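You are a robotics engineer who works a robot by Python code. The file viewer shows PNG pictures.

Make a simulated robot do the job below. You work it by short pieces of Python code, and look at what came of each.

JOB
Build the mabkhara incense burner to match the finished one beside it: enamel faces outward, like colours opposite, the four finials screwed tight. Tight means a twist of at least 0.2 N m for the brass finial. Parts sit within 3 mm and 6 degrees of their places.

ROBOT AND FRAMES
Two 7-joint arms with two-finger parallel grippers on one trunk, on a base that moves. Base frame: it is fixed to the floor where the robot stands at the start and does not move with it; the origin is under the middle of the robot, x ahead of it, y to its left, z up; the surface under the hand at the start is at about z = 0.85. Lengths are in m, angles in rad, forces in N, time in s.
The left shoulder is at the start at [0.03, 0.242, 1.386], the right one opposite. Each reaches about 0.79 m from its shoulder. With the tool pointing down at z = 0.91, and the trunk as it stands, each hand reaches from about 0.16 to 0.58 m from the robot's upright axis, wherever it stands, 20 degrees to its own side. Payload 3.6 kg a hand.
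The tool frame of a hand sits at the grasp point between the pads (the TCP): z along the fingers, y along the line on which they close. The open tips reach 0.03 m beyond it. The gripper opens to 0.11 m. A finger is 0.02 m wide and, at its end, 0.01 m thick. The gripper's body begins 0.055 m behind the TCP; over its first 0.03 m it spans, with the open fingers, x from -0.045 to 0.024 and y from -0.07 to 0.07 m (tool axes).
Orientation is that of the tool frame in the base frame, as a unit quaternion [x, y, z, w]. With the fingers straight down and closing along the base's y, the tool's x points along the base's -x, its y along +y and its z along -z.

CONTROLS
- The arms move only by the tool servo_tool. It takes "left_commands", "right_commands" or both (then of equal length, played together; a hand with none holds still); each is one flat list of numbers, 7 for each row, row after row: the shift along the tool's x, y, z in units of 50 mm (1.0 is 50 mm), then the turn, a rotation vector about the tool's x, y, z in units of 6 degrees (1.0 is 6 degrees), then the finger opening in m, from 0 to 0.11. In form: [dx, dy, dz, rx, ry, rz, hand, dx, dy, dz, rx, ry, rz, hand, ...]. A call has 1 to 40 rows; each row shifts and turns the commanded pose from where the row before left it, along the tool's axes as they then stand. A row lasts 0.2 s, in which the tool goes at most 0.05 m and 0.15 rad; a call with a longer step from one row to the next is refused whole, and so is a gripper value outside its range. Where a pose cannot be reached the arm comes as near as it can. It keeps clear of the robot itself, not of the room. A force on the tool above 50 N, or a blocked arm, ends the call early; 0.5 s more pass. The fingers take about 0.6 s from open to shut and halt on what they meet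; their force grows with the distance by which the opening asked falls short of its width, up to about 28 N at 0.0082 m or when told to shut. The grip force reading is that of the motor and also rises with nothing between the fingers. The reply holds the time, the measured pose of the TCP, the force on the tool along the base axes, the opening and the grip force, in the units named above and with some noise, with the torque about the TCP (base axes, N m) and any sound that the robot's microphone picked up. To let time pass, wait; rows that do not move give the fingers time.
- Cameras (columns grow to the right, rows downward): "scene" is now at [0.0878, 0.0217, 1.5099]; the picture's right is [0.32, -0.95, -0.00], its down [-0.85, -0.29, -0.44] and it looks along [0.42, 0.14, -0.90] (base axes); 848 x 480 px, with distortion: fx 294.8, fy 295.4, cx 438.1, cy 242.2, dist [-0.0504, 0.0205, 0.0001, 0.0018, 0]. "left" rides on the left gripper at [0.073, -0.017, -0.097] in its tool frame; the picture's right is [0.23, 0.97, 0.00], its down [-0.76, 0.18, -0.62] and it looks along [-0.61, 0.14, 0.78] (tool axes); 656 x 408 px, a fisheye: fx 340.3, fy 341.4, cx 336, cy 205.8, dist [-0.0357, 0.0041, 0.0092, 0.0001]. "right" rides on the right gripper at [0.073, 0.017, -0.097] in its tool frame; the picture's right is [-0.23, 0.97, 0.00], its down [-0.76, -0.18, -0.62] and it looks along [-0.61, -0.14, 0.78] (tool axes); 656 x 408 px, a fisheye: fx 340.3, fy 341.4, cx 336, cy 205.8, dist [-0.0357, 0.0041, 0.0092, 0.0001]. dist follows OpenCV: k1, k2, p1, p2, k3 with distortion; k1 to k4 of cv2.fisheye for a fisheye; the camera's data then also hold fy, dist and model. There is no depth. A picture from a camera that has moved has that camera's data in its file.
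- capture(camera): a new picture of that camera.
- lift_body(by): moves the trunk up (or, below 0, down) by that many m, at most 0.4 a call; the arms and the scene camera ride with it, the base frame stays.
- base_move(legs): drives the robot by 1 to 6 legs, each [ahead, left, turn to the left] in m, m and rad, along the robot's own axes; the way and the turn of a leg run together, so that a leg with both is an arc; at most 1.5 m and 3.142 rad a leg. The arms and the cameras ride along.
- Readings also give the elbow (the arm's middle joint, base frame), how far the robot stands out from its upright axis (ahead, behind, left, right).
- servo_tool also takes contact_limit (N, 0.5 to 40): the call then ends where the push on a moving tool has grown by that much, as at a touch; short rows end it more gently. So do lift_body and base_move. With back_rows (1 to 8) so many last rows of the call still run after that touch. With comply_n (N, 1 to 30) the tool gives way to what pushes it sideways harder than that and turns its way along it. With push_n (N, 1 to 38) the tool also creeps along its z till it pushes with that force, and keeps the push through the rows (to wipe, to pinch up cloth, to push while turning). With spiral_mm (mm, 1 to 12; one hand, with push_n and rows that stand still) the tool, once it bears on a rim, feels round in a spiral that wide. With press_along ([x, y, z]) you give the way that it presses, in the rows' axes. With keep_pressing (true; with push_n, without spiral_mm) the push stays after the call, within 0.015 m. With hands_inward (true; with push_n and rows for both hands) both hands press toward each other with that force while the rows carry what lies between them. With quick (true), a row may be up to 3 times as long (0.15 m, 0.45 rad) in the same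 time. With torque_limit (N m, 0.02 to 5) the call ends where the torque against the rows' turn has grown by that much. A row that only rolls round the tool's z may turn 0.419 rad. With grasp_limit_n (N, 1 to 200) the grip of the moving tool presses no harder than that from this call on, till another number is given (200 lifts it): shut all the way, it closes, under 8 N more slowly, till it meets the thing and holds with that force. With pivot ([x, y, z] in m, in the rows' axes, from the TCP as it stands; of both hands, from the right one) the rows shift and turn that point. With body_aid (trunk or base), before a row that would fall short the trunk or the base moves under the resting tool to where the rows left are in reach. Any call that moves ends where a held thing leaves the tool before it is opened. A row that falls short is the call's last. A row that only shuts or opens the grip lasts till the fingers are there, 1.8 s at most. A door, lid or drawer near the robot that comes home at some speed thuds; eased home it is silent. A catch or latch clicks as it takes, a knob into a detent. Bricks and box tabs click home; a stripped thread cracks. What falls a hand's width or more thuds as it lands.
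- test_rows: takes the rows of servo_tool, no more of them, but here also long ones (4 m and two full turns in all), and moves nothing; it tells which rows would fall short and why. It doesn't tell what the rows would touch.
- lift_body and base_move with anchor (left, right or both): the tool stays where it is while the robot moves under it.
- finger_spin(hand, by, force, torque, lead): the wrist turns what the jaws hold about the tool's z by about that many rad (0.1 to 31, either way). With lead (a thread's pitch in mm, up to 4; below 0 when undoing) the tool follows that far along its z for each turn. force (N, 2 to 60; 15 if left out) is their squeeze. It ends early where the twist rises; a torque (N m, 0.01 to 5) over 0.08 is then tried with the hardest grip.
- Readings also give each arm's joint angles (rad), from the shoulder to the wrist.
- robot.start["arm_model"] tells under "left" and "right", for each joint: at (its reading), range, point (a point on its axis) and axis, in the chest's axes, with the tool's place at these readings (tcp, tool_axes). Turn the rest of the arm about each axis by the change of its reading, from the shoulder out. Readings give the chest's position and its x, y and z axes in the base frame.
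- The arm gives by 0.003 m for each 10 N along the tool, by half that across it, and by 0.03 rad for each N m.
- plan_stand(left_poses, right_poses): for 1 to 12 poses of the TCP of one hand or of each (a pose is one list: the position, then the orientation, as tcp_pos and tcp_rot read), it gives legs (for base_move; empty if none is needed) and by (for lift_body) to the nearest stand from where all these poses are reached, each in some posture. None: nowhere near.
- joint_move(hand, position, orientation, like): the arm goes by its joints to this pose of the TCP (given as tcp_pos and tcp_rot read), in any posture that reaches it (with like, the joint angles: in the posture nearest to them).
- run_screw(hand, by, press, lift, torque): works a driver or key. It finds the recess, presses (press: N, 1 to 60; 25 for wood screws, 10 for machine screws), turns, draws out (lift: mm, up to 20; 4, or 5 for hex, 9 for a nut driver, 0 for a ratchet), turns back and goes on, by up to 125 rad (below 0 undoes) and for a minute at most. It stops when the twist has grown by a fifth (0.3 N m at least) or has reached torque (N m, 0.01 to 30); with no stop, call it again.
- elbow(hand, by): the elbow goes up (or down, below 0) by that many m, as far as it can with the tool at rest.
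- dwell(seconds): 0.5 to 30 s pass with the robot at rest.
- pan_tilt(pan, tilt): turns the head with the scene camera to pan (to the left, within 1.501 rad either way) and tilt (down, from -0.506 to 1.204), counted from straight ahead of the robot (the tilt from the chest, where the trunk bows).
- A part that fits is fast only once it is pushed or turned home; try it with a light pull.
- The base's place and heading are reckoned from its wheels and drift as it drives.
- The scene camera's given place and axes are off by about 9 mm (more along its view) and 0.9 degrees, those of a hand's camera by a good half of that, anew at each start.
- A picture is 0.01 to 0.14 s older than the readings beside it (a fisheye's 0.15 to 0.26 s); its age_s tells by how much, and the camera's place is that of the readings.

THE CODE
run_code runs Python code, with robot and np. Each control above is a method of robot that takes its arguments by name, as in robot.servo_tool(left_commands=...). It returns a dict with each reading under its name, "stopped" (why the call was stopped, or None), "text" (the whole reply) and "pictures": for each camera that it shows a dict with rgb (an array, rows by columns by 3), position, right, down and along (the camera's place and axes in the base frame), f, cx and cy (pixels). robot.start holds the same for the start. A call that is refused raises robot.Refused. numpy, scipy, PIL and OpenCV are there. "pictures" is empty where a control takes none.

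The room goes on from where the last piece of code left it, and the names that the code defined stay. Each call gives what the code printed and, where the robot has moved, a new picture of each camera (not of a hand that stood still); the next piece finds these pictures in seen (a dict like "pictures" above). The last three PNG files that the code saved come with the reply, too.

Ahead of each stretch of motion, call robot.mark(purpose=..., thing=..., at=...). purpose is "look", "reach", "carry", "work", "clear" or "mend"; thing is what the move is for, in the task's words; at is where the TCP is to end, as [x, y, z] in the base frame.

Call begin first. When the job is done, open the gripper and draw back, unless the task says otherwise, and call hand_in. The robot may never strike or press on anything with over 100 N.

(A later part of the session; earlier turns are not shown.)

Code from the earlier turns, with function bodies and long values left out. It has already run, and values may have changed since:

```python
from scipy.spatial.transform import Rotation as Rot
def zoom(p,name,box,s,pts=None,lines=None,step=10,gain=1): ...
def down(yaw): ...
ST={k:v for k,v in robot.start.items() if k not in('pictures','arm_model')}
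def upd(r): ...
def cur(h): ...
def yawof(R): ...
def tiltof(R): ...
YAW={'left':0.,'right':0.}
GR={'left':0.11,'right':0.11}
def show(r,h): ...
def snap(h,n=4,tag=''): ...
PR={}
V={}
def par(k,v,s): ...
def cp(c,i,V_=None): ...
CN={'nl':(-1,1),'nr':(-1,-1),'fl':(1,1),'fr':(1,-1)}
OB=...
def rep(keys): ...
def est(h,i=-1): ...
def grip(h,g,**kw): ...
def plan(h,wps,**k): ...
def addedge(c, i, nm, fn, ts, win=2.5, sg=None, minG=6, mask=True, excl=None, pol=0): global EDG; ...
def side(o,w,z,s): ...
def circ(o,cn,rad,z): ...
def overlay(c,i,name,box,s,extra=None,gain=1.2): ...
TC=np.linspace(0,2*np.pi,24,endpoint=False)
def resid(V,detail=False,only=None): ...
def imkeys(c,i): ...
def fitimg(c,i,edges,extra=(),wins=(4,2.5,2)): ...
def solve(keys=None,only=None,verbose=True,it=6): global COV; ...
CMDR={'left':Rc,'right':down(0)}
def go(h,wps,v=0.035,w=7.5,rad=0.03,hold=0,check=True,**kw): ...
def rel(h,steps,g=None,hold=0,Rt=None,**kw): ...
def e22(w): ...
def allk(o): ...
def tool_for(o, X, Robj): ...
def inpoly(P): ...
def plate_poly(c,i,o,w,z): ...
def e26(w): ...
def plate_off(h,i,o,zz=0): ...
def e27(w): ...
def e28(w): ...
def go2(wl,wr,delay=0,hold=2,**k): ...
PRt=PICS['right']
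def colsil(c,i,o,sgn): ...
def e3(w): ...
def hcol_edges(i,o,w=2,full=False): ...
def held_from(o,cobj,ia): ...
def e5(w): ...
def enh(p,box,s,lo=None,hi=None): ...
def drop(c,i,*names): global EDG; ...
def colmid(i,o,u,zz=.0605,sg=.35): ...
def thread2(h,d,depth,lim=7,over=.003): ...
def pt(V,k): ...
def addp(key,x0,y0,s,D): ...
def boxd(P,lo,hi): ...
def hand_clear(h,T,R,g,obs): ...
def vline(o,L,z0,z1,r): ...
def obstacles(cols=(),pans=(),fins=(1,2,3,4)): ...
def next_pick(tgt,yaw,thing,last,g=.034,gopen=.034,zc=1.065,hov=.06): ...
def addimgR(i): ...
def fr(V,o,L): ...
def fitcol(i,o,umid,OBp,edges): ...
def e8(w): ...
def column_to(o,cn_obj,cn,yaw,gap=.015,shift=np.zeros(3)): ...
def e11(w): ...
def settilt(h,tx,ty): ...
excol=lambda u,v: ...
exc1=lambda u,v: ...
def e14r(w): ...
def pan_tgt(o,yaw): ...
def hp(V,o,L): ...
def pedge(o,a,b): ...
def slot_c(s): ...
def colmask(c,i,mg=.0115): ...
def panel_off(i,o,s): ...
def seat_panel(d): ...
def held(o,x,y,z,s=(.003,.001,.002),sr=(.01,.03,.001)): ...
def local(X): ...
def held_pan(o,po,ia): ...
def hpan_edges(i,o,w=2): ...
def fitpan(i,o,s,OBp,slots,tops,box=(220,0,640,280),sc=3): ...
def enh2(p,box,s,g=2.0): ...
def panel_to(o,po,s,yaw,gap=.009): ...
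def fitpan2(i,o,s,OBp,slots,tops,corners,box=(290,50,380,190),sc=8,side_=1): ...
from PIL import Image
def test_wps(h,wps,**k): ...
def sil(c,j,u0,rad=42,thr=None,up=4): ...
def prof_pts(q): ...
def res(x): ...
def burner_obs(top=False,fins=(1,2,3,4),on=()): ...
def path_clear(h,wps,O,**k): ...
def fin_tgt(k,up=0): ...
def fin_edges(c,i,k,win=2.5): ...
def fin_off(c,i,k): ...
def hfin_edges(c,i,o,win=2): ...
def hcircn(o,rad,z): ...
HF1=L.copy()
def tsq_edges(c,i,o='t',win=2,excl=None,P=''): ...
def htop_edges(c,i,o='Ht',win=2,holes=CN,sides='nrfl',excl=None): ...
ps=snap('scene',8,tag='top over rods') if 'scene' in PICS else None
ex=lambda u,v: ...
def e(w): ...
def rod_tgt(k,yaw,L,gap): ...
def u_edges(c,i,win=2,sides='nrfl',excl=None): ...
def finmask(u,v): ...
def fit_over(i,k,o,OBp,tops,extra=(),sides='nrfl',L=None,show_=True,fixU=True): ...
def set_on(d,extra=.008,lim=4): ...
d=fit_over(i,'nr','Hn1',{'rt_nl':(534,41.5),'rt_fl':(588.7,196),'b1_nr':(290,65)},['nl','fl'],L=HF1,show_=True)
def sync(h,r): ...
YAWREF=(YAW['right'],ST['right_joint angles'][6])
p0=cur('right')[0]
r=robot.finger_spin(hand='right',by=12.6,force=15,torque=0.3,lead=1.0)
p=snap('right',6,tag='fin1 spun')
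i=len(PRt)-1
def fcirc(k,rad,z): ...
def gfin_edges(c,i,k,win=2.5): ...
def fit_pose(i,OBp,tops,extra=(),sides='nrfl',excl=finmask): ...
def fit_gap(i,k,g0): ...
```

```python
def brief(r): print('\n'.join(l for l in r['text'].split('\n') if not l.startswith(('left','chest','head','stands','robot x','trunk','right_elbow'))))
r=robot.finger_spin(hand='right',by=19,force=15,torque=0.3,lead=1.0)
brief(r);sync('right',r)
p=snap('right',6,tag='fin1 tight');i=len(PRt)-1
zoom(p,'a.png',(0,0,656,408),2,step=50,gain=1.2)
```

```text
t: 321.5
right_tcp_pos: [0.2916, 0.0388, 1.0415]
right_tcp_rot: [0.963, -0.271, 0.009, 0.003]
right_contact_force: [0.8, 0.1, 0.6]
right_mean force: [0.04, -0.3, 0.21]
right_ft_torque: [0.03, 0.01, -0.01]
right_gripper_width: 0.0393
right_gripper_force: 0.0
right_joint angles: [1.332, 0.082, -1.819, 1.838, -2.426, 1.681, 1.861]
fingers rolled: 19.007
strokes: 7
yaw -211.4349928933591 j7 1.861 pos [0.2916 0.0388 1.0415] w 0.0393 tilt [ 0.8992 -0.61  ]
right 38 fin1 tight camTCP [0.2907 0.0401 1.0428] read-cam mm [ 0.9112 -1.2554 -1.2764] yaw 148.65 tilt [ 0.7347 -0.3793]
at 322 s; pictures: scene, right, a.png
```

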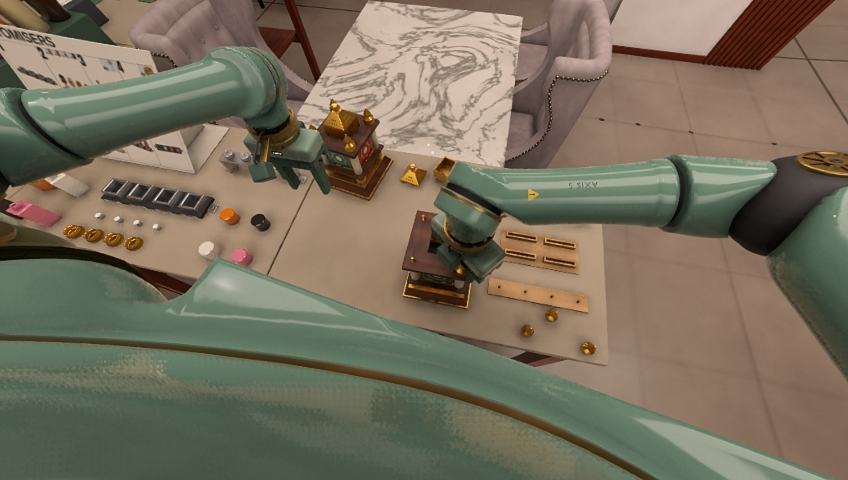

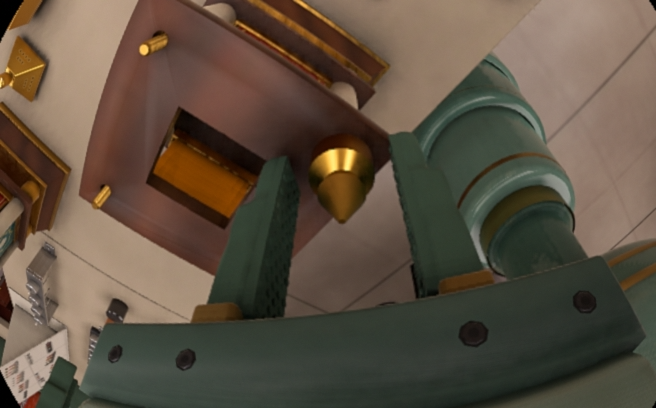

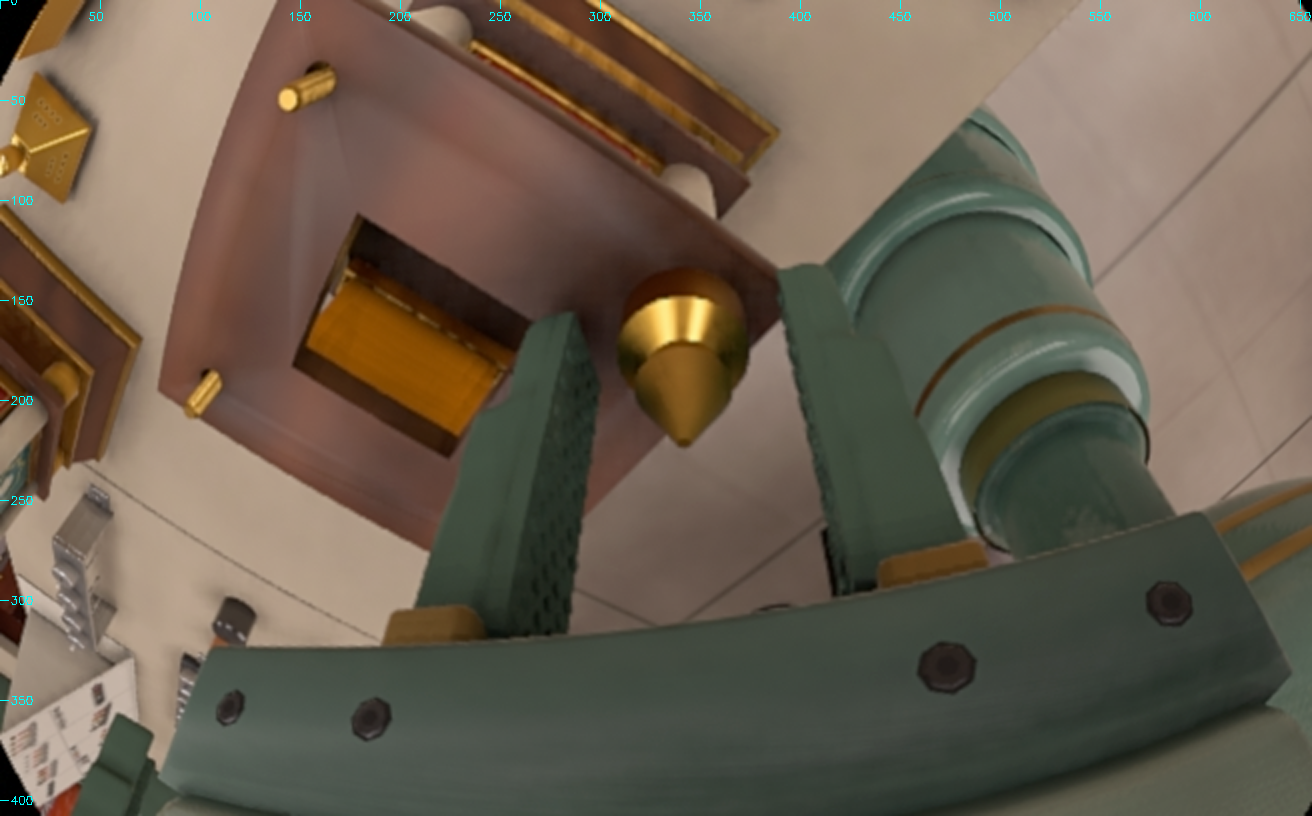

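```python
print(r['stopped'],[k for k in r if k not in ST or 'left' not in k])
fit_pose(38,{'rt_fr':(144,49.3),'rt_fl':(95.5,205),'b1_nr':(390,65.5)},['fr'])
fit_gap(38,'nr',.0);overlay('right',38,'a.png',(50,0,420,270),4)
print(ST['text'])
```

```text
None ['stopped', 'text', 't', 'right_tcp_pos', 'right_tcp_rot', 'right_contact_force', 'right_mean force', 'right_ft_torque', 'right_gripper_width', 'right_gripper_force', 'right_joint angles', 'right_elbow', 'robot x, y, heading', 'stands out', 'chest position', 'chest axes', 'head pan, tilt', 'fingers rolled', 'strokes', 'pictures']
rms 0.55 med 0.28 prior chi2 4.4
right#38_t0=0.62±0.10  right#38_t1=-0.77±0.08  right#38_t2=-0.34±0.12  right#38_r0=-0.09±0.06  right#38_r1=0.18±0.08  right#38_r2=-0.11±0.06
T [ 291.3042   39.2833 1042.4368] read-T [ 0.2958 -0.4833 -0.9368]
Gnr_dx=-0.13±0.10  Gnr_dy=-0.01±0.12  Gnr_g=0.06±0.21
rod from TCP axis, tool [-0.184  -0.3454 22.4773] tips over plate 5.937883239757259
t: 321.5
left_tcp_pos: [0.3408, 0.36, 1.084]
left_tcp_rot: [-0.066, 0.998, -0.001, -0.002]
left_contact_force: [0.5, -0.2, 0.5]
left_mean force: [-0.19, 0.06, -0.02]
left_ft_torque: [-0.01, 0.01, 0.01]
left_gripper_width: 0.0536
left_gripper_force: 0.1
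left_joint angles: [0.618, 1.267, -0.829, 2.1, 1.827, -1.834, 1.447]
left_elbow: [0.1088, 0.5324, 1.3024]
right_tcp_pos: [0.2916, 0.0388, 1.0415]
right_tcp_rot: [0.963, -0.271, 0.009, 0.003]
right_contact_force: [0.8, 0.1, 0.6]
right_mean force: [0.04, -0.3, 0.21]
right_ft_torque: [0.03, 0.01, -0.01]
right_gripper_width: 0.0393
right_gripper_force: 0.0
right_joint angles: [1.332, 0.082, -1.819, 1.838, -2.426, 1.681, 1.861]
right_elbow: [0.328, -0.2359, 1.2953]
trunk travel left (down, up): [-0.498, 0.266]
robot x, y, heading: [0.0018, 0.0018, -0.002]
stands out: [0.398, 0.276, 0.607, 0.305]
chest position: [0.0106, 0.0009, 1.3838]
chest axes: [[0.9996, 0.0, -0.0289], [0.0, 1.0, -0.0002], [0.0289, 0.0002, 0.9996]]
head pan, tilt: [0.325, 1.115]
fingers rolled: 19.007
strokes: 7
at 322 s; pictures: a.png
```

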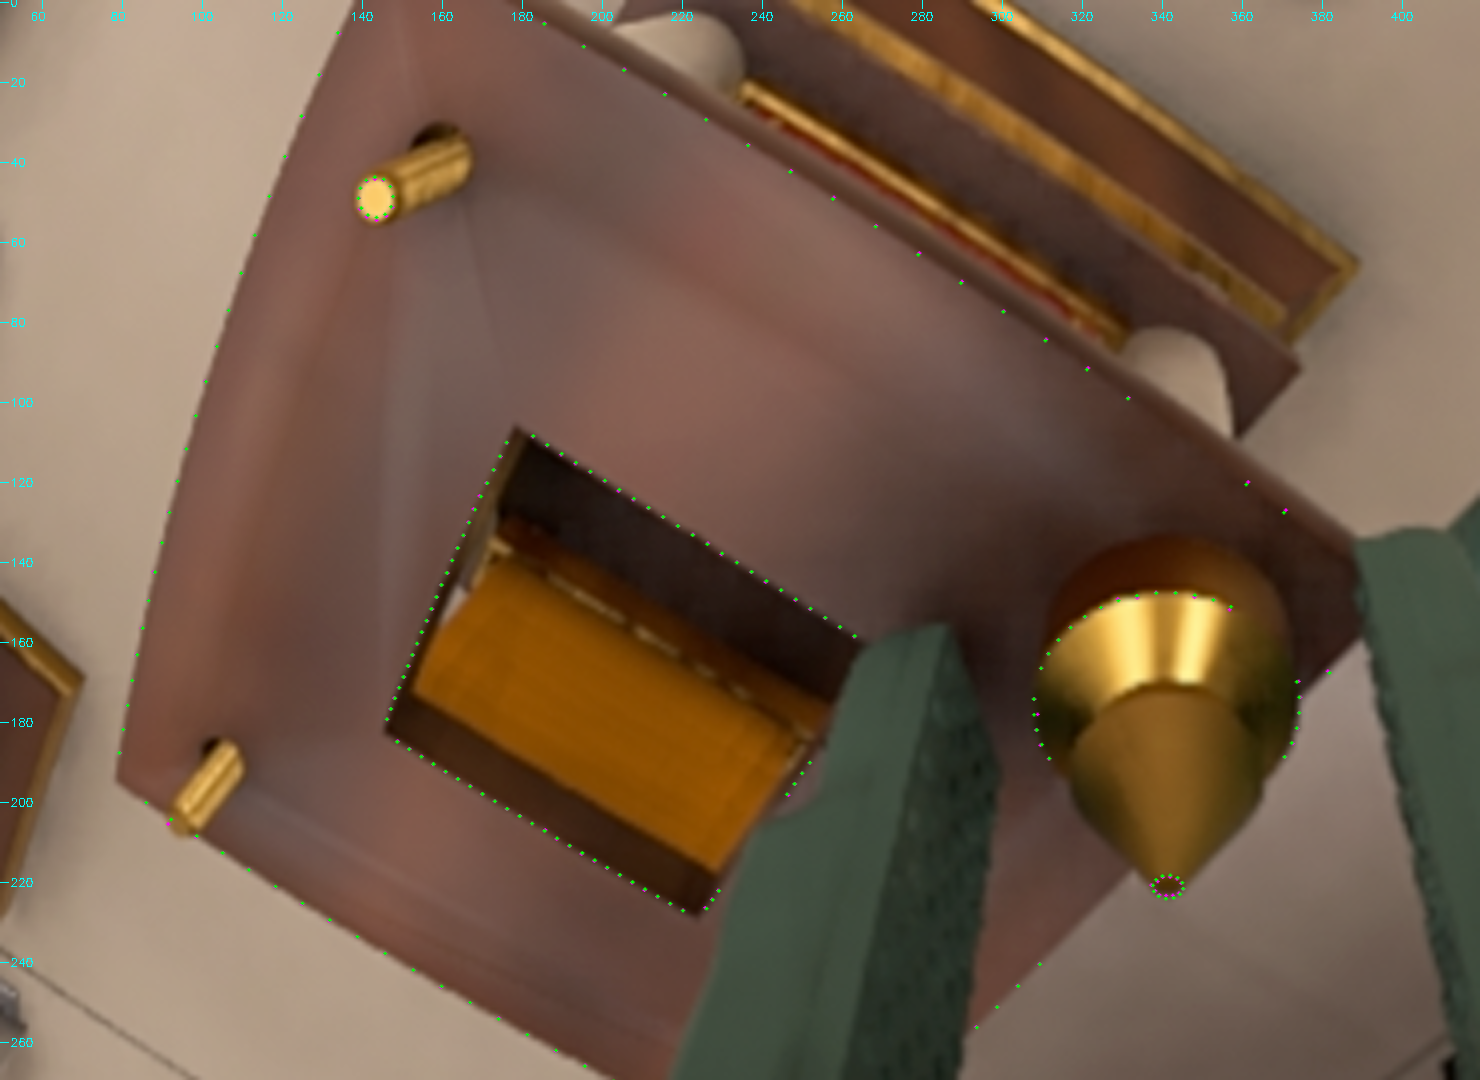

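```python
def regrip(i,k,tips=.003):
    T,Rt=est('right',i);d=pt(V,'rt_'+k)-T;d[2]=V['z0']+V['Uz']+V['tt']+V[f'G{k}_g']+.03+tips-T[2];print('shift',d*1000)
    y=yawof(Rt);y+=360*round((YAW['right']-y)/360)
    w=Rot.from_matrix(Rt.T@down(y)).as_rotvec()
    rows=list(Rt.T@d/.05)+list(w/np.radians(6))+[.032]+[0,0,0,0,0,0,0.0]
    r=upd(robot.servo_tool(right_commands=[float(x) for x in rows]));YAW['right']=y;CMDR['right']=down(y);GR['right']=0;show(r,'right');return r
def twist(n,step,lim,dz=0):
    r=robot.servo_tool(right_commands=[0,0,dz/.05,0,0,float(step/np.radians(6)),0.0]*n+[0,0,0,0,0,0,0.0]*2,torque_limit=lim)
    y0=YAW['right'];sync('right',r);GR['right']=0;print('turned deg',y0-YAW['right']);show(r,'right');return r
r=regrip(38,'nr')
r=twist(36,.02,.27)
```

```text
shift [ 0.2413  0.2077 -2.8797]
t 322.2 stop None | pos [0.2927, 0.0395, 1.0414] F [1.1, -2.1, 3.5] T [-0.08, 0.02, 0.03] w 0.0254 gf 28.0 j7 1.857
    ["right joints allow a turn about the tool's z of: [1.396, -5.236]"]
yaw -223.17674040501197 j7 2.026 pos [0.2928 0.0393 1.0409] w 0.0247 tilt [ 0.3618 -0.0199]
turned deg 11.70888691998394
t 326.4 stop stopped in row 11 (right hand): the torque grew by the amount asked; the commanded pose is now the measured one | pos [0.2928, 0.0393, 1.0409] F [-1.2, -0.6, 1.1] T [0.0, -0.04, -0.12] w 0.0247 gf 27.8 j7 2.026
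    ["right joints allow a turn about the tool's z of: [1.222, -5.411]", 'stopped in row 11 (right hand): the torque grew by the amount asked; the commanded pose is now the measured one']
at 326 s; pictures: scene, right
```

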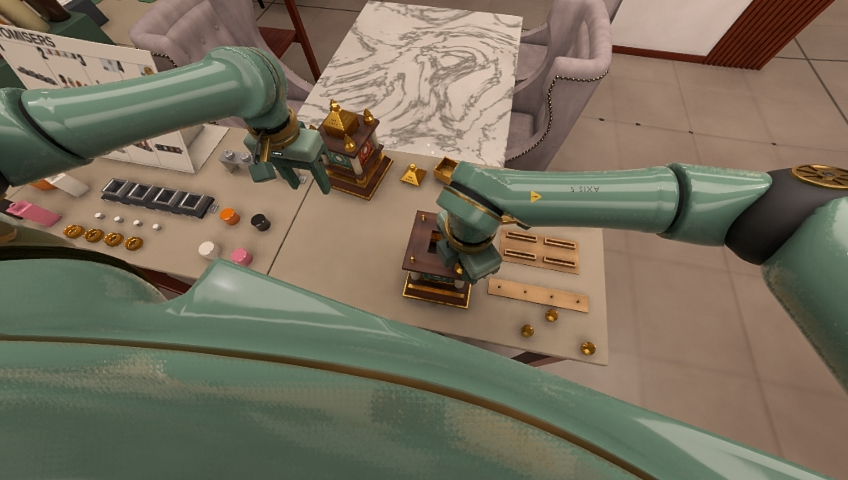

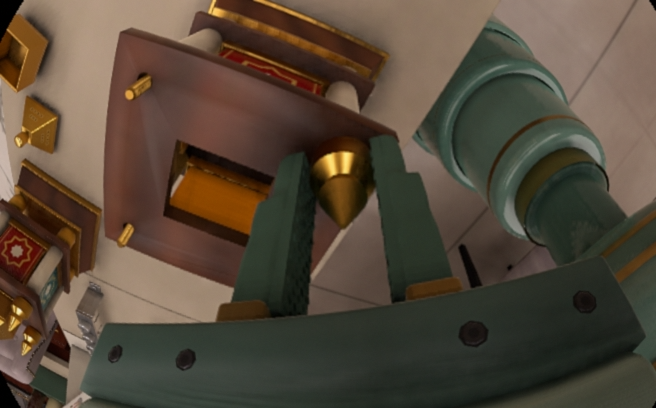

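```python
p=snap('right',6,tag='fin1 twisted');i=len(PRt)-1
fit_pose(i,{'rt_fr':(130,94),'b1_nr':(390,56.5)},['fr'])
fit_gap(i,'nr',.0);overlay('right',i,'a.png',(0,0,420,290),3,extra=[('w',side('lid','lids','lidh',s)(V,np.linspace(0,1,5))) for s in 'nrfl']+[('w',side('m','bs','bh1',s)(V,np.linspace(0,1,9))) for s in 'nrfl'])
ps2=snap('scene',8,tag='fin1 tight')
ims=[]
for q in (ps,ps2):
    zoom(q,'t.png',(390,260,500,320),8,step=20,gain=1.3);ims.append(np.array(Image.open('t.png')))
Image.fromarray(np.hstack(ims)).save('b.png')
print(ps['position'],ps2['position'],ps['along'],ps2['along'])
```

```text
right 39 fin1 twisted camTCP [0.29   0.0395 1.0392] read-cam mm [ 2.7619 -0.2102  1.6549] yaw 136.85 tilt [0.2464 0.1127]
rms 0.52 med 0.27 prior chi2 3.3
right#39_t0=1.84±0.12  right#39_t1=-0.55±0.09  right#39_t2=1.53±0.13  right#39_r0=-0.03±0.06  right#39_r1=0.09±0.08  right#39_r2=-0.06±0.07
T [ 291.8762   38.9556 1040.7791] read-T [0.9238 0.3444 0.1209]
Gnr_dx=-0.19±0.08  Gnr_dy=0.05±0.13  Gnr_g=-0.03±0.20
rod from TCP axis, tool [-0.6277 -0.1015 20.8206] tips over plate 4.280231256653289
[0.088  0.0216 1.5077] [0.0876 0.0219 1.5073] [ 0.4164  0.1403 -0.8983] [ 0.4167  0.1402 -0.8982]
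at 326 s; pictures: a.png, t.png, b.png
```

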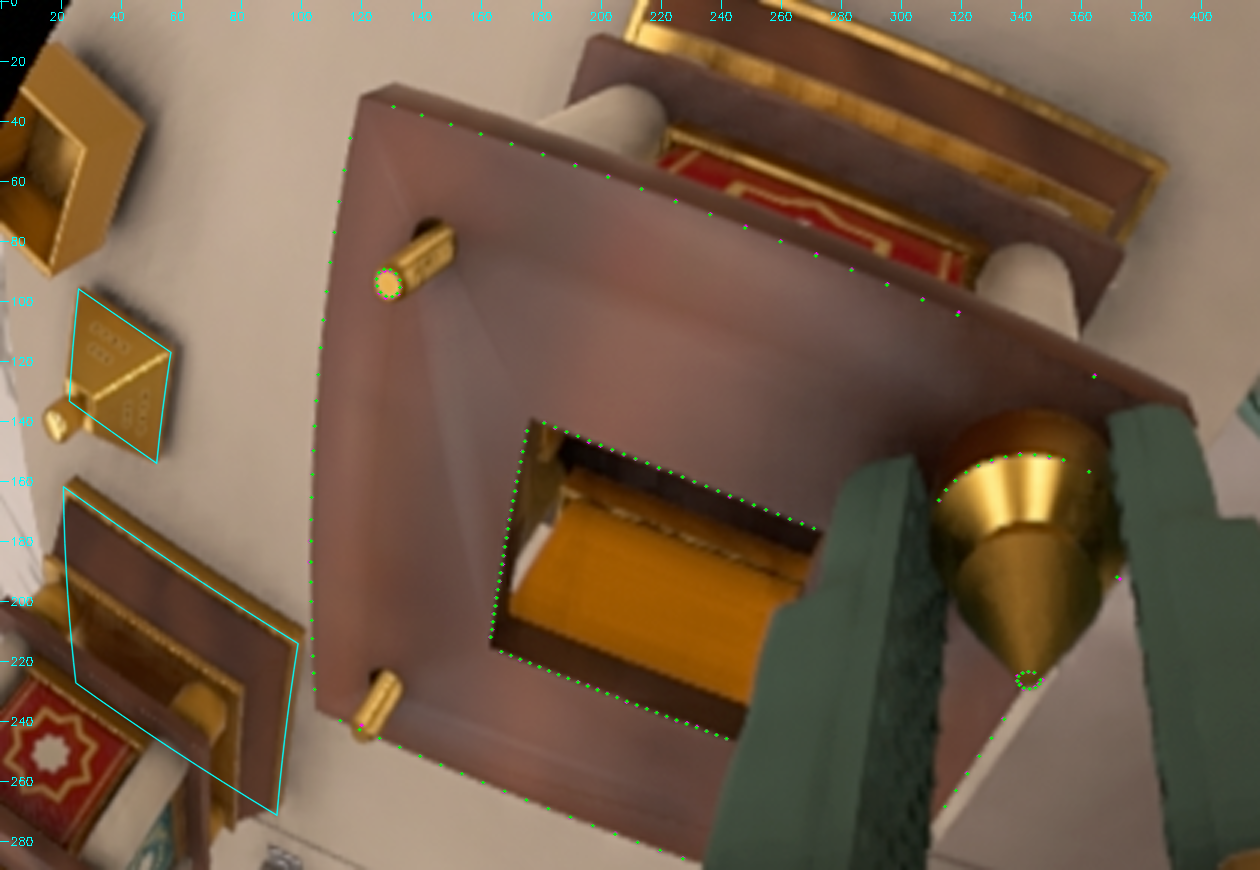

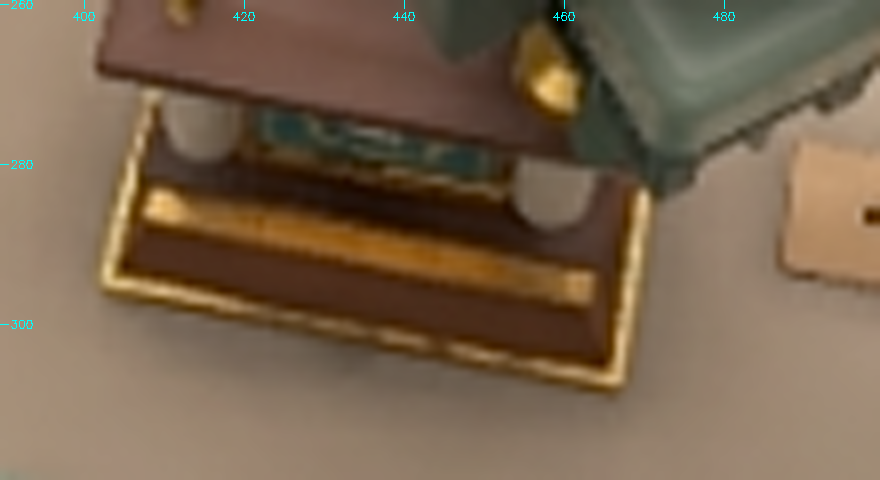

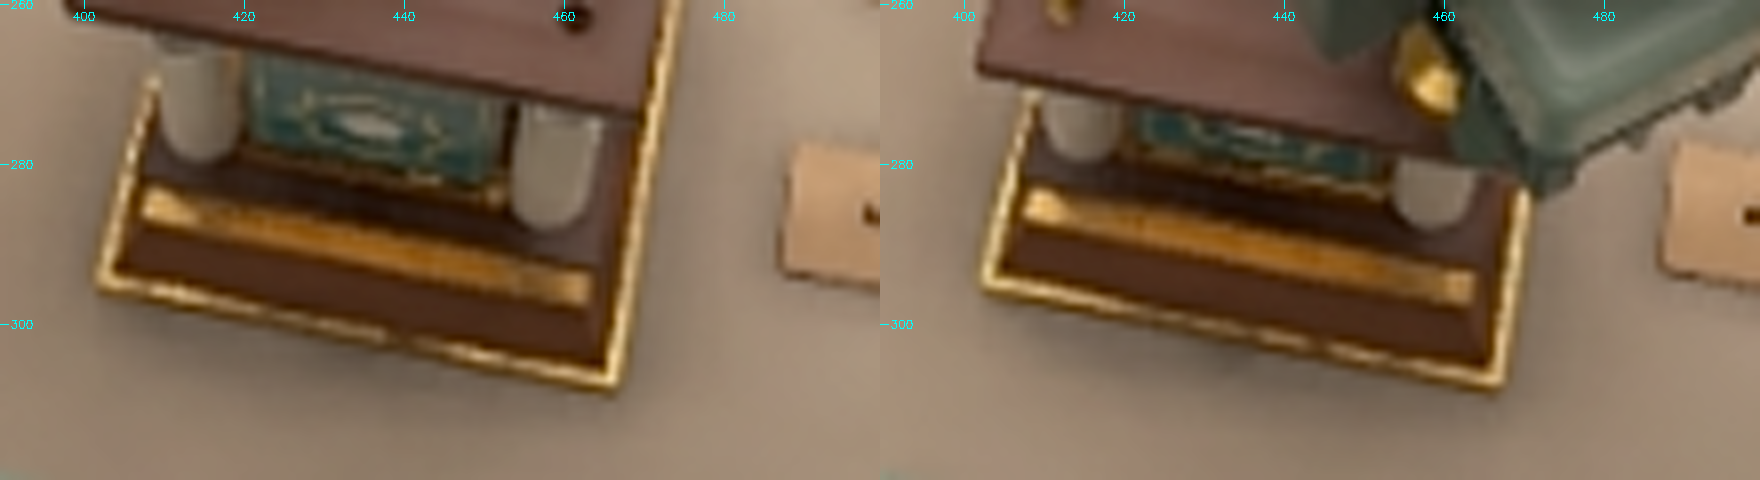

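```python
def tz(n=4):
    out=[]
    for _ in range(n):
        c=robot.capture(camera='right');out.append(c.get('right_ft_torque',[np.nan]*3)[2])
    return np.round(out,3)
print('before',tz(6))
r=twist(7,.012,.5)
print('after',tz(10))
```

```text
before [nan nan nan nan nan nan]
yaw -227.17930224192799 j7 2.086 pos [0.2928 0.0393 1.0409] w 0.0247 tilt [0.4069 0.0725]
turned deg 4.002561836916016
t 329.5 stop None | pos [0.2928, 0.0393, 1.0409] F [-1.1, -1.3, 1.1] T [0.04, -0.05, 0.16] w 0.0247 gf 28.0 j7 2.086
    ['left_mean force: [-0.24, 0.03, -0.13]', 'right_mean force: [-1.01, -0.71, 0.99]', "right joints allow a turn about the tool's z of: [1.222, -5.411]"]
after [nan nan nan nan nan nan nan nan nan nan]
at 330 s; pictures: scene, right
```

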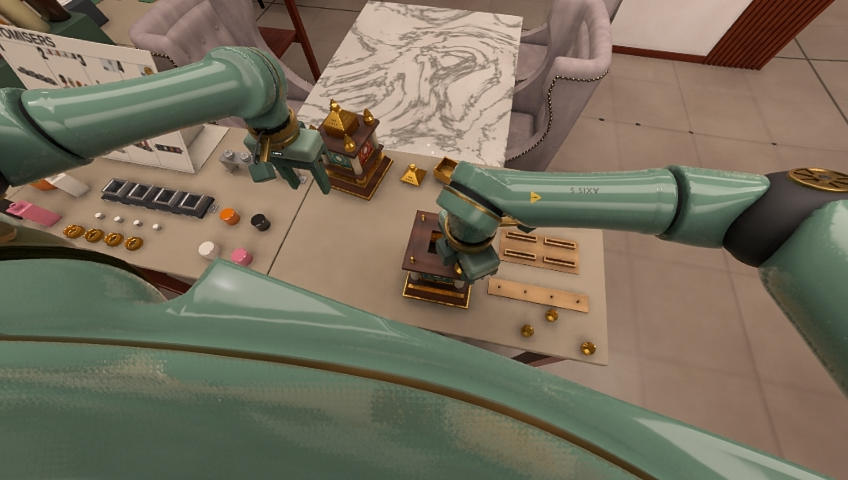

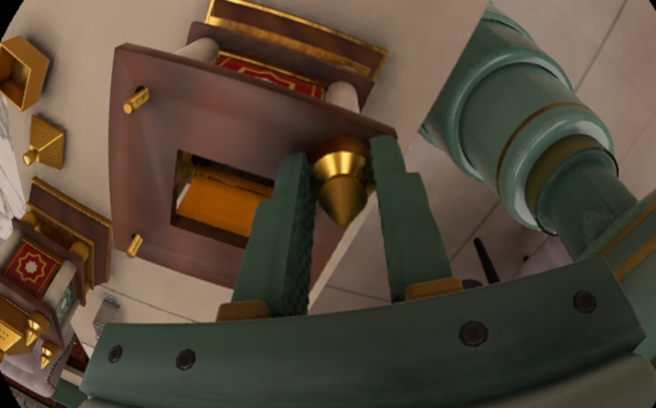

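```python
def tz(n=3):
    out=[]
    for _ in range(n):
        c=upd(robot.dwell(seconds=.5));out.append(c['right_ft_torque'][2])
    return np.round(out,3)
print('before',tz(3))
r=twist(7,.014,.22)
print('after',tz(4))
```

```text
before [0.14 0.15 0.09]
yaw -232.82259243985925 j7 2.168 pos [0.2921 0.0378 1.0406] w 0.0247 tilt [ 0.2568 -0.2554]
turned deg 5.643290197931265
t 334.1 stop None | pos [0.2921, 0.0378, 1.0406] F [-0.8, -0.6, 0.9] T [-0.03, 0.07, 0.17] w 0.0247 gf 28.0 j7 2.168
    ['left_mean force: [-0.32, -0.09, -0.19]', 'right_mean force: [-1.29, -0.8, 0.93]', "right joints allow a turn about the tool's z of: [1.047, -5.585]"]
after [0.09 0.09 0.08 0.08]
at 336 s; pictures: scene, right
```

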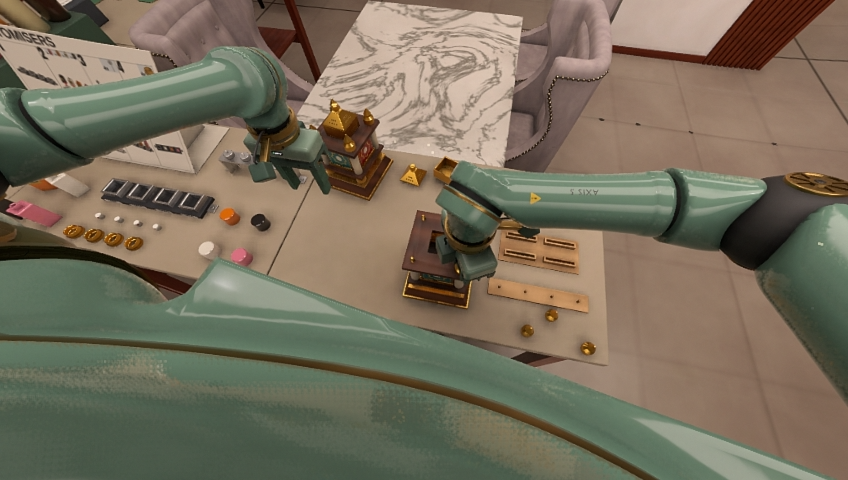

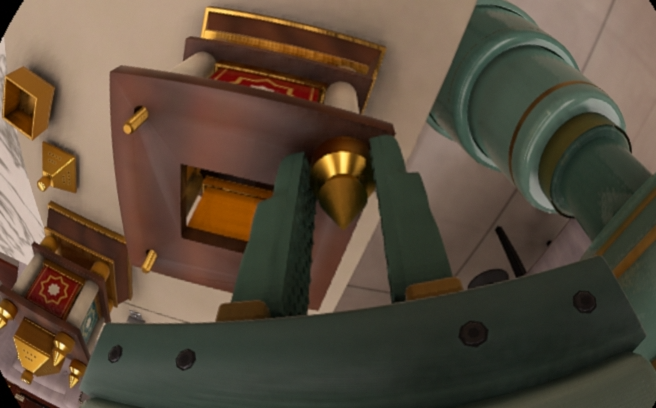

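```python
def to_finial(k,on,yaw=-20,left=(),dry=False):
    p0=cur('right')[0];y0=YAW['right'];tg=fin_tgt(k,.012);dy=yaw-y0
    a=np.r_[p0[:2],1.098];b=np.r_[tg[:2],1.085]
    m=a+(b-a)*min(.85,(p0[1]+.085)/(p0[1]-tg[1]));m[2]=1.098
    wps=[(a,y0+dy*.1,.04),(m,y0+dy*.62,.04),(np.r_[tg[:2],.96],yaw-dy*.04,.042),(tg,yaw,.042)]
    g0=GR['right'];GR['right']=.04
    O=burner_obs(top=True,fins=left,on=on)
    print(len(plan('right',wps,w=8.5,rad=.025))//7,path_clear('right',wps,O,w=8.5,rad=.025));GR['right']=g0
    if dry: print(robot.test_rows(right_commands=plan('right',wps,w=8.5,rad=.025))['text']);return
    robot.mark(purpose='clear',thing='brass finial',at=list(map(float,a)))
    if GR['right']<.03: grip('right',.04)
    robot.mark(purpose='reach',thing='brass finial',at=list(map(float,fin_tgt(k))))
    go('right',wps,w=8.5,rad=.025,hold=2)
    p=snap('right',6,tag=f'hover fin{k}');return len(PRt)-1
CMDR['right']=cur('right')[1]
to_finial(2,['nr'],left=(3,4),dry=True)
```

```text
28 [(np.float64(6.7), 'Fnr', 'tip-'), (np.float64(6.9), 'Fnr', 'fin-'), (np.float64(8.1), 'Fnr', 'tip+'), (np.float64(8.1), 'Fnr', 'fin+'), (np.float64(41.0), 'fin3', 'fin-'), (np.float64(41.5), 'fin3', 'tip-'), (np.float64(45.7), 'rodnr', 'tip-')]
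every row is in reach
at 336 s; pictures: scene
```

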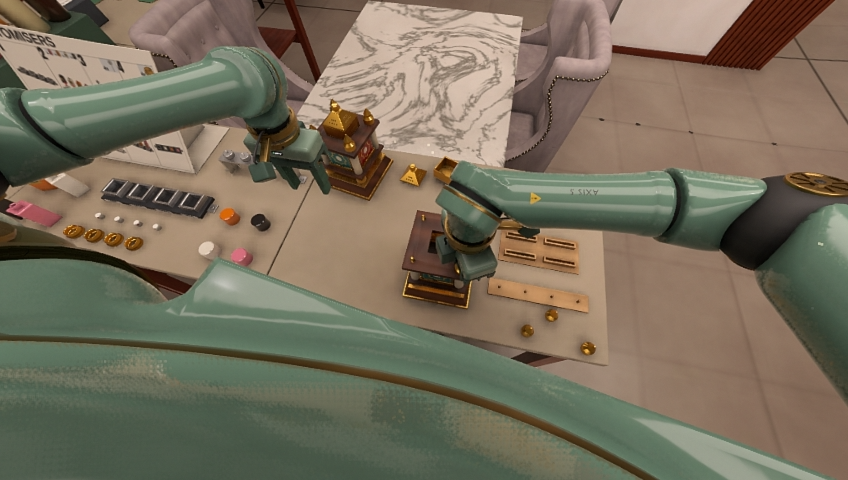

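```python
i=to_finial(2,['nr'],left=(3,4))
zoom(PRt[i],'b.png',(0,0,656,408),2,step=50,gain=1.2)
```

```text
28 [(np.float64(6.7), 'Fnr', 'tip-'), (np.float64(6.9), 'Fnr', 'fin-'), (np.float64(8.1), 'Fnr', 'tip+'), (np.float64(8.1), 'Fnr', 'fin+'), (np.float64(41.0), 'fin3', 'fin-'), (np.float64(41.5), 'fin3', 'tip-'), (np.float64(45.7), 'rodnr', 'tip-')]
t 336.8 stop None | pos [0.2926, 0.038, 1.0403] F [0.7, 1.4, 0.5] T [-0.01, 0.01, -0.01] w 0.0397 gf 0.1 j7 2.176
    ['left_mean force: [0.17, -0.26, 0.42]', 'right_mean force: [-0.29, -0.39, 0.09]', "right joints allow a turn about the tool's z of: [1.047, -5.585]"]
t 342.8 stop None | pos [0.2584, -0.1287, 0.8951] F [0.0, -0.1, 0.1] T [-0.01, -0.03, 0.0] w 0.0416 gf 0.0 j7 -1.143
    ['left_mean force: [0.31, 0.27, 0.04]', 'right_mean force: [0.31, 0.18, -0.17]', "right joints allow a turn about the tool's z of: [4.712, -2.094]"]
right 40 hover fin2 camTCP [ 0.2574 -0.1283  0.8948] read-cam mm [ 1.023  -0.3611  0.2706] yaw -20.23 tilt [-0.0169  0.212 ]
at 343 s; pictures: scene, right, b.png
```

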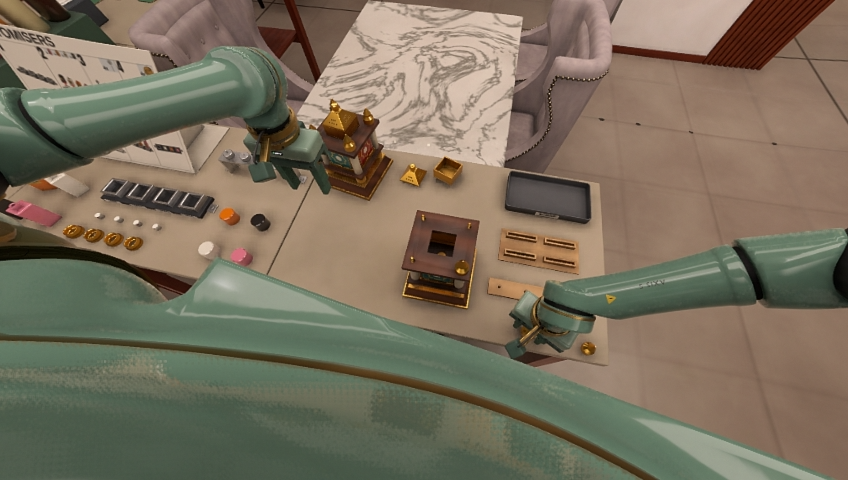

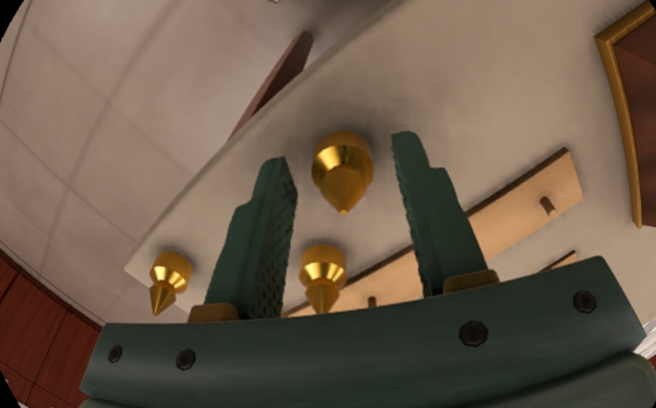

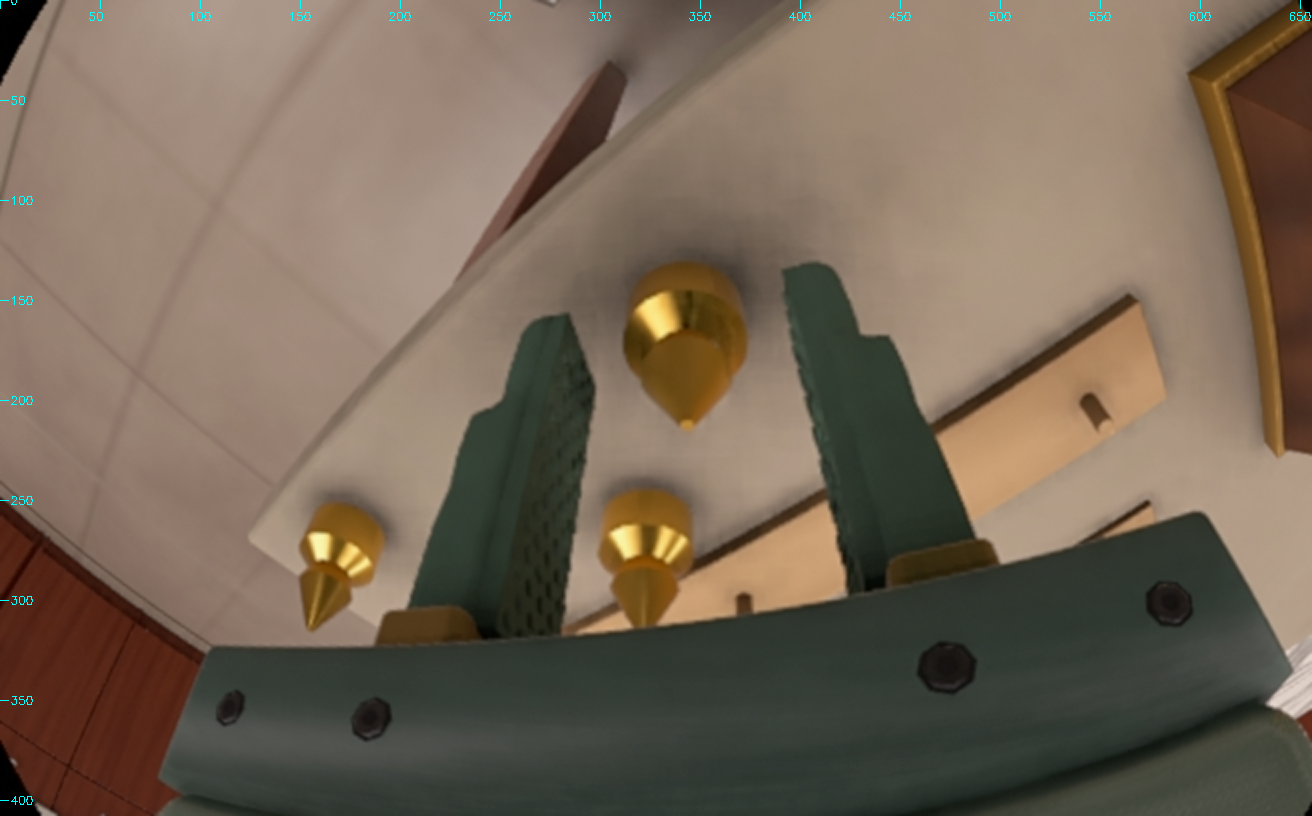

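```python
def fit_hover(i,k,OBp,others=()):
    addimgR(i);OB[('right',i)]=OBp
    ks=[f'fin{n}_{a}' for n in (k,)+tuple(others) for a in 'xy']
    for q in ks: PR[q]=(V[q],.001)
    solve(imkeys('right',i)+ks,only={('right',i)},verbose=False)
    def e(w):
        for n in (k,)+tuple(others): fin_edges('right',i,n,w)
    fitimg('right',i,e,extra=ks,wins=(3,2,2))
    overlay('right',i,'a.png',(130,100,430,330),4);return fin_off('right',i,k)
d,L=fit_hover(40,2,{'fin2':(343.7,212.3),'fin4':(155.5,314.5),'strip_nl':(570,151),'strip_fl':(583.5,198.5)},others=(3,4))
```

```text
rms 0.85 med 0.39 prior chi2 10.4
rms 0.83 med 0.39 prior chi2 10.0
right#40_t0=0.18±0.35  right#40_t1=-0.79±0.32  right#40_t2=-0.12±0.19  right#40_r0=-0.01±0.08  right#40_r1=0.14±0.09  right#40_r2=0.08±0.10  fin2_x=260.12±0.32  fin2_y=-130.39±0.33  fin3_x=310.48±0.36  fin3_y=-175.68±0.33  fin4_x=264.72±0.45  fin4_y=-261.47±0.45
T [ 257.5561 -129.1306  894.7137] read-T [0.8439 0.4306 0.3863]
finial base in tool [-3.0067 -0.4048 44.0011] world [  2.5617  -1.2594 -44.0131]
at 343 s; pictures: a.png
```

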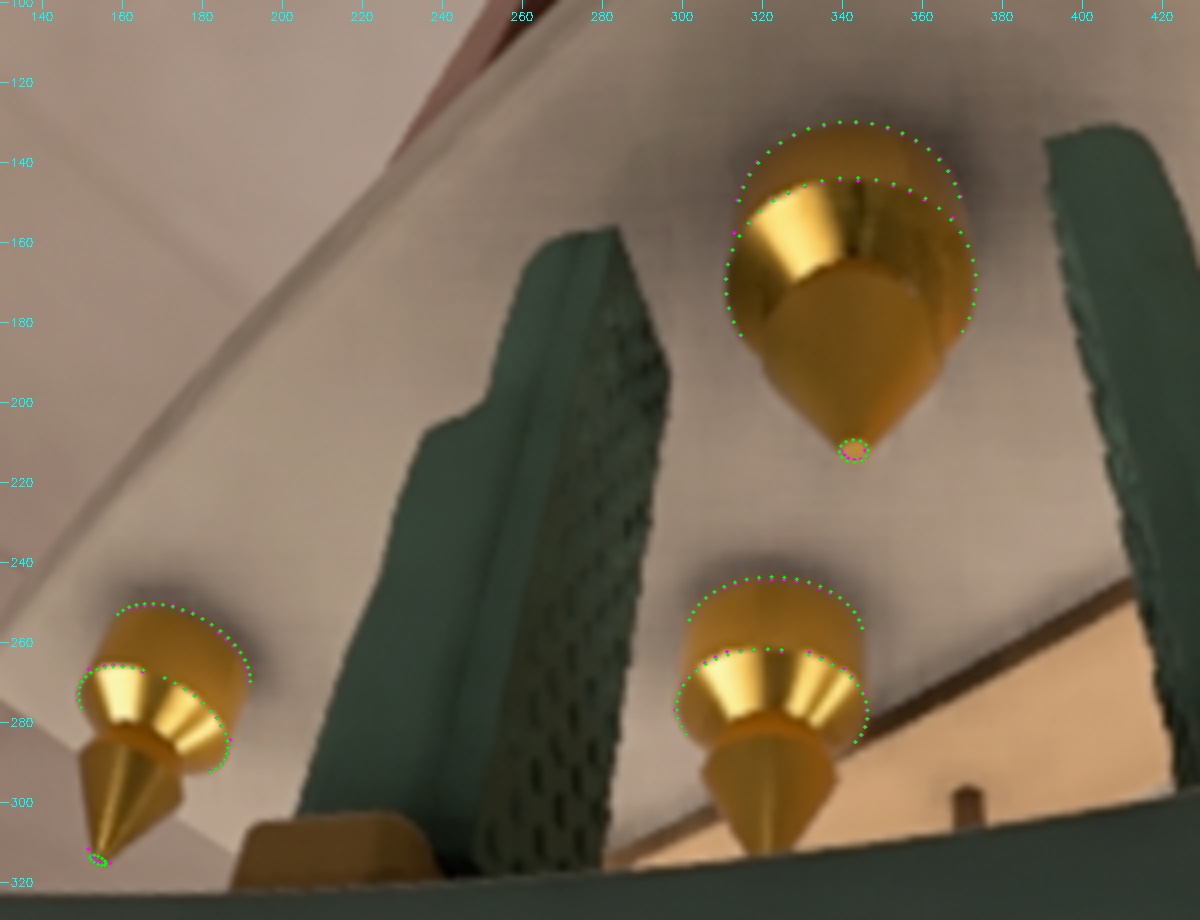

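```python
def take_fin(d,k,i0,others=()):
    dz=d[2]+.0325
    rel('right',[[d[0]*.6,d[1]*.6,dz*.6],[d[0]*.4,d[1]*.4,dz*.4]],g=.036)
    grip('right',0.0);w=ST['right_gripper_width'];assert .022<w<.027,w
    p=snap('right',6,tag=f'gripped fin{k}');i=len(PRt)-1;addimgR(i)
    T0,_=est('right',i0);Tp=T0+[d[0],d[1],dz]
    for j in range(3): V[f'right#{i}_t{j}']=float(Tp[j]-p['tcp'][j])
    ks=[f'fin{k}_x',f'fin{k}_y']
    for q in ks: PR[q]=(V[q],.0004)
    def e(w):
        for n in (k,)+tuple(others): fin_edges('right',i,n,w)
    fitimg('right',i,e,extra=ks,wins=(4,2.5,2))
    overlay('right',i,'a.png',(130,100,430,330),4);return fin_off('right',i,k)[1]
HF2=take_fin(d,2,40,others=(3,4))
def carry_fin(k,L,on,yaw=-20,dry=False,gap=.004):
    p0=cur('right')[0];y0=YAW['right'];tg=rod_tgt(k,yaw,L,gap);zc=1.10 if on else 1.08
    m=p0+(tg-p0)*((-.075-p0[1])/(tg[1]-p0[1]));m[2]=zc
    wps=[(np.r_[p0[:2],.95],y0,0),(m,y0+(yaw-y0)*.6,0),(np.r_[tg[:2],zc],yaw,0),(tg,yaw,0)]
    print(path_clear('right',wps,burner_obs(top=True,fins=(),on=on),rad=.025))
    rows=plan('right',wps,rad=.025)+[0,0,-.0+.015/.05,0,0,0,0]+[0,0,0,0,0,3.75,0]*9
    print(robot.test_rows(right_commands=[float(x) for x in rows])['text'])
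    if dry: return
    robot.mark(purpose='carry',thing='brass finial',at=[float(tg[0]),float(tg[1]),float(tg[2]-gap-.0095)])
    go('right',wps,rad=.025,hold=3)
    p=snap('right',8,tag='fin over '+k);zoom(p,'b.png',(0,0,656,408),2,step=50,gain=1.2);return len(PRt)-1
carry_fin('fl',HF2,['nr'],dry=True)
```

```text
t 343.6 stop None | pos [0.2611, -0.1285, 0.8833] F [0.4, 0.9, 0.1] T [0.07, -0.02, 0.01] w 0.0359 gf 0.2 j7 -1.154
    ["right joints allow a turn about the tool's z of: [4.712, -2.094]"]
t 344.2 stop None | pos [0.2614, -0.1286, 0.883] F [-0.3, -0.1, 0.7] T [0.02, -0.03, 0.03] w 0.0251 gf 28.0 j7 -1.155
    ['left_mean force: [-0.05, 0.07, -0.07]', 'right_mean force: [0.04, -0.03, -0.13]', "right joints allow a turn about the tool's z of: [4.712, -2.094]"]
right 41 gripped fin2 camTCP [ 0.26   -0.1298  0.8831] read-cam mm [ 1.4089  1.2157 -0.1065] yaw -20.22 tilt [-0.0707  0.1618]
rms 0.84 med 0.41 prior chi2 0.6
right#41_t0=0.50±0.19  right#41_t1=-0.72±0.14  right#41_t2=-0.05±0.15  right#41_r0=0.05±0.06  right#41_r1=0.01±0.09  right#41_r2=0.01±0.08  fin2_x=260.00±0.16  fin2_y=-130.40±0.13
T [ 260.4871 -130.5388  883.0557] read-T [ 0.9129  1.9388 -0.0557]
finial base in tool [ 0.4195 -0.136  32.356 ] world [ -0.4841   0.1365 -32.3551]
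[(np.float64(5.4), 'rodfl', 'tip-'), (np.float64(5.5), 'rodfl', 'tip+'), (np.float64(19.7), 'colfl', 'tip-'), (np.float64(19.7), 'colfl', 'tip+'), (np.float64(25.9), 'Fnr', 'tip+'), (np.float64(26.2), 'Fnr', 'tip-'), (np.float64(44.1), 'Fnr', 'fin+')]
every row is in reach
at 344 s; pictures: scene, right, a.png
```

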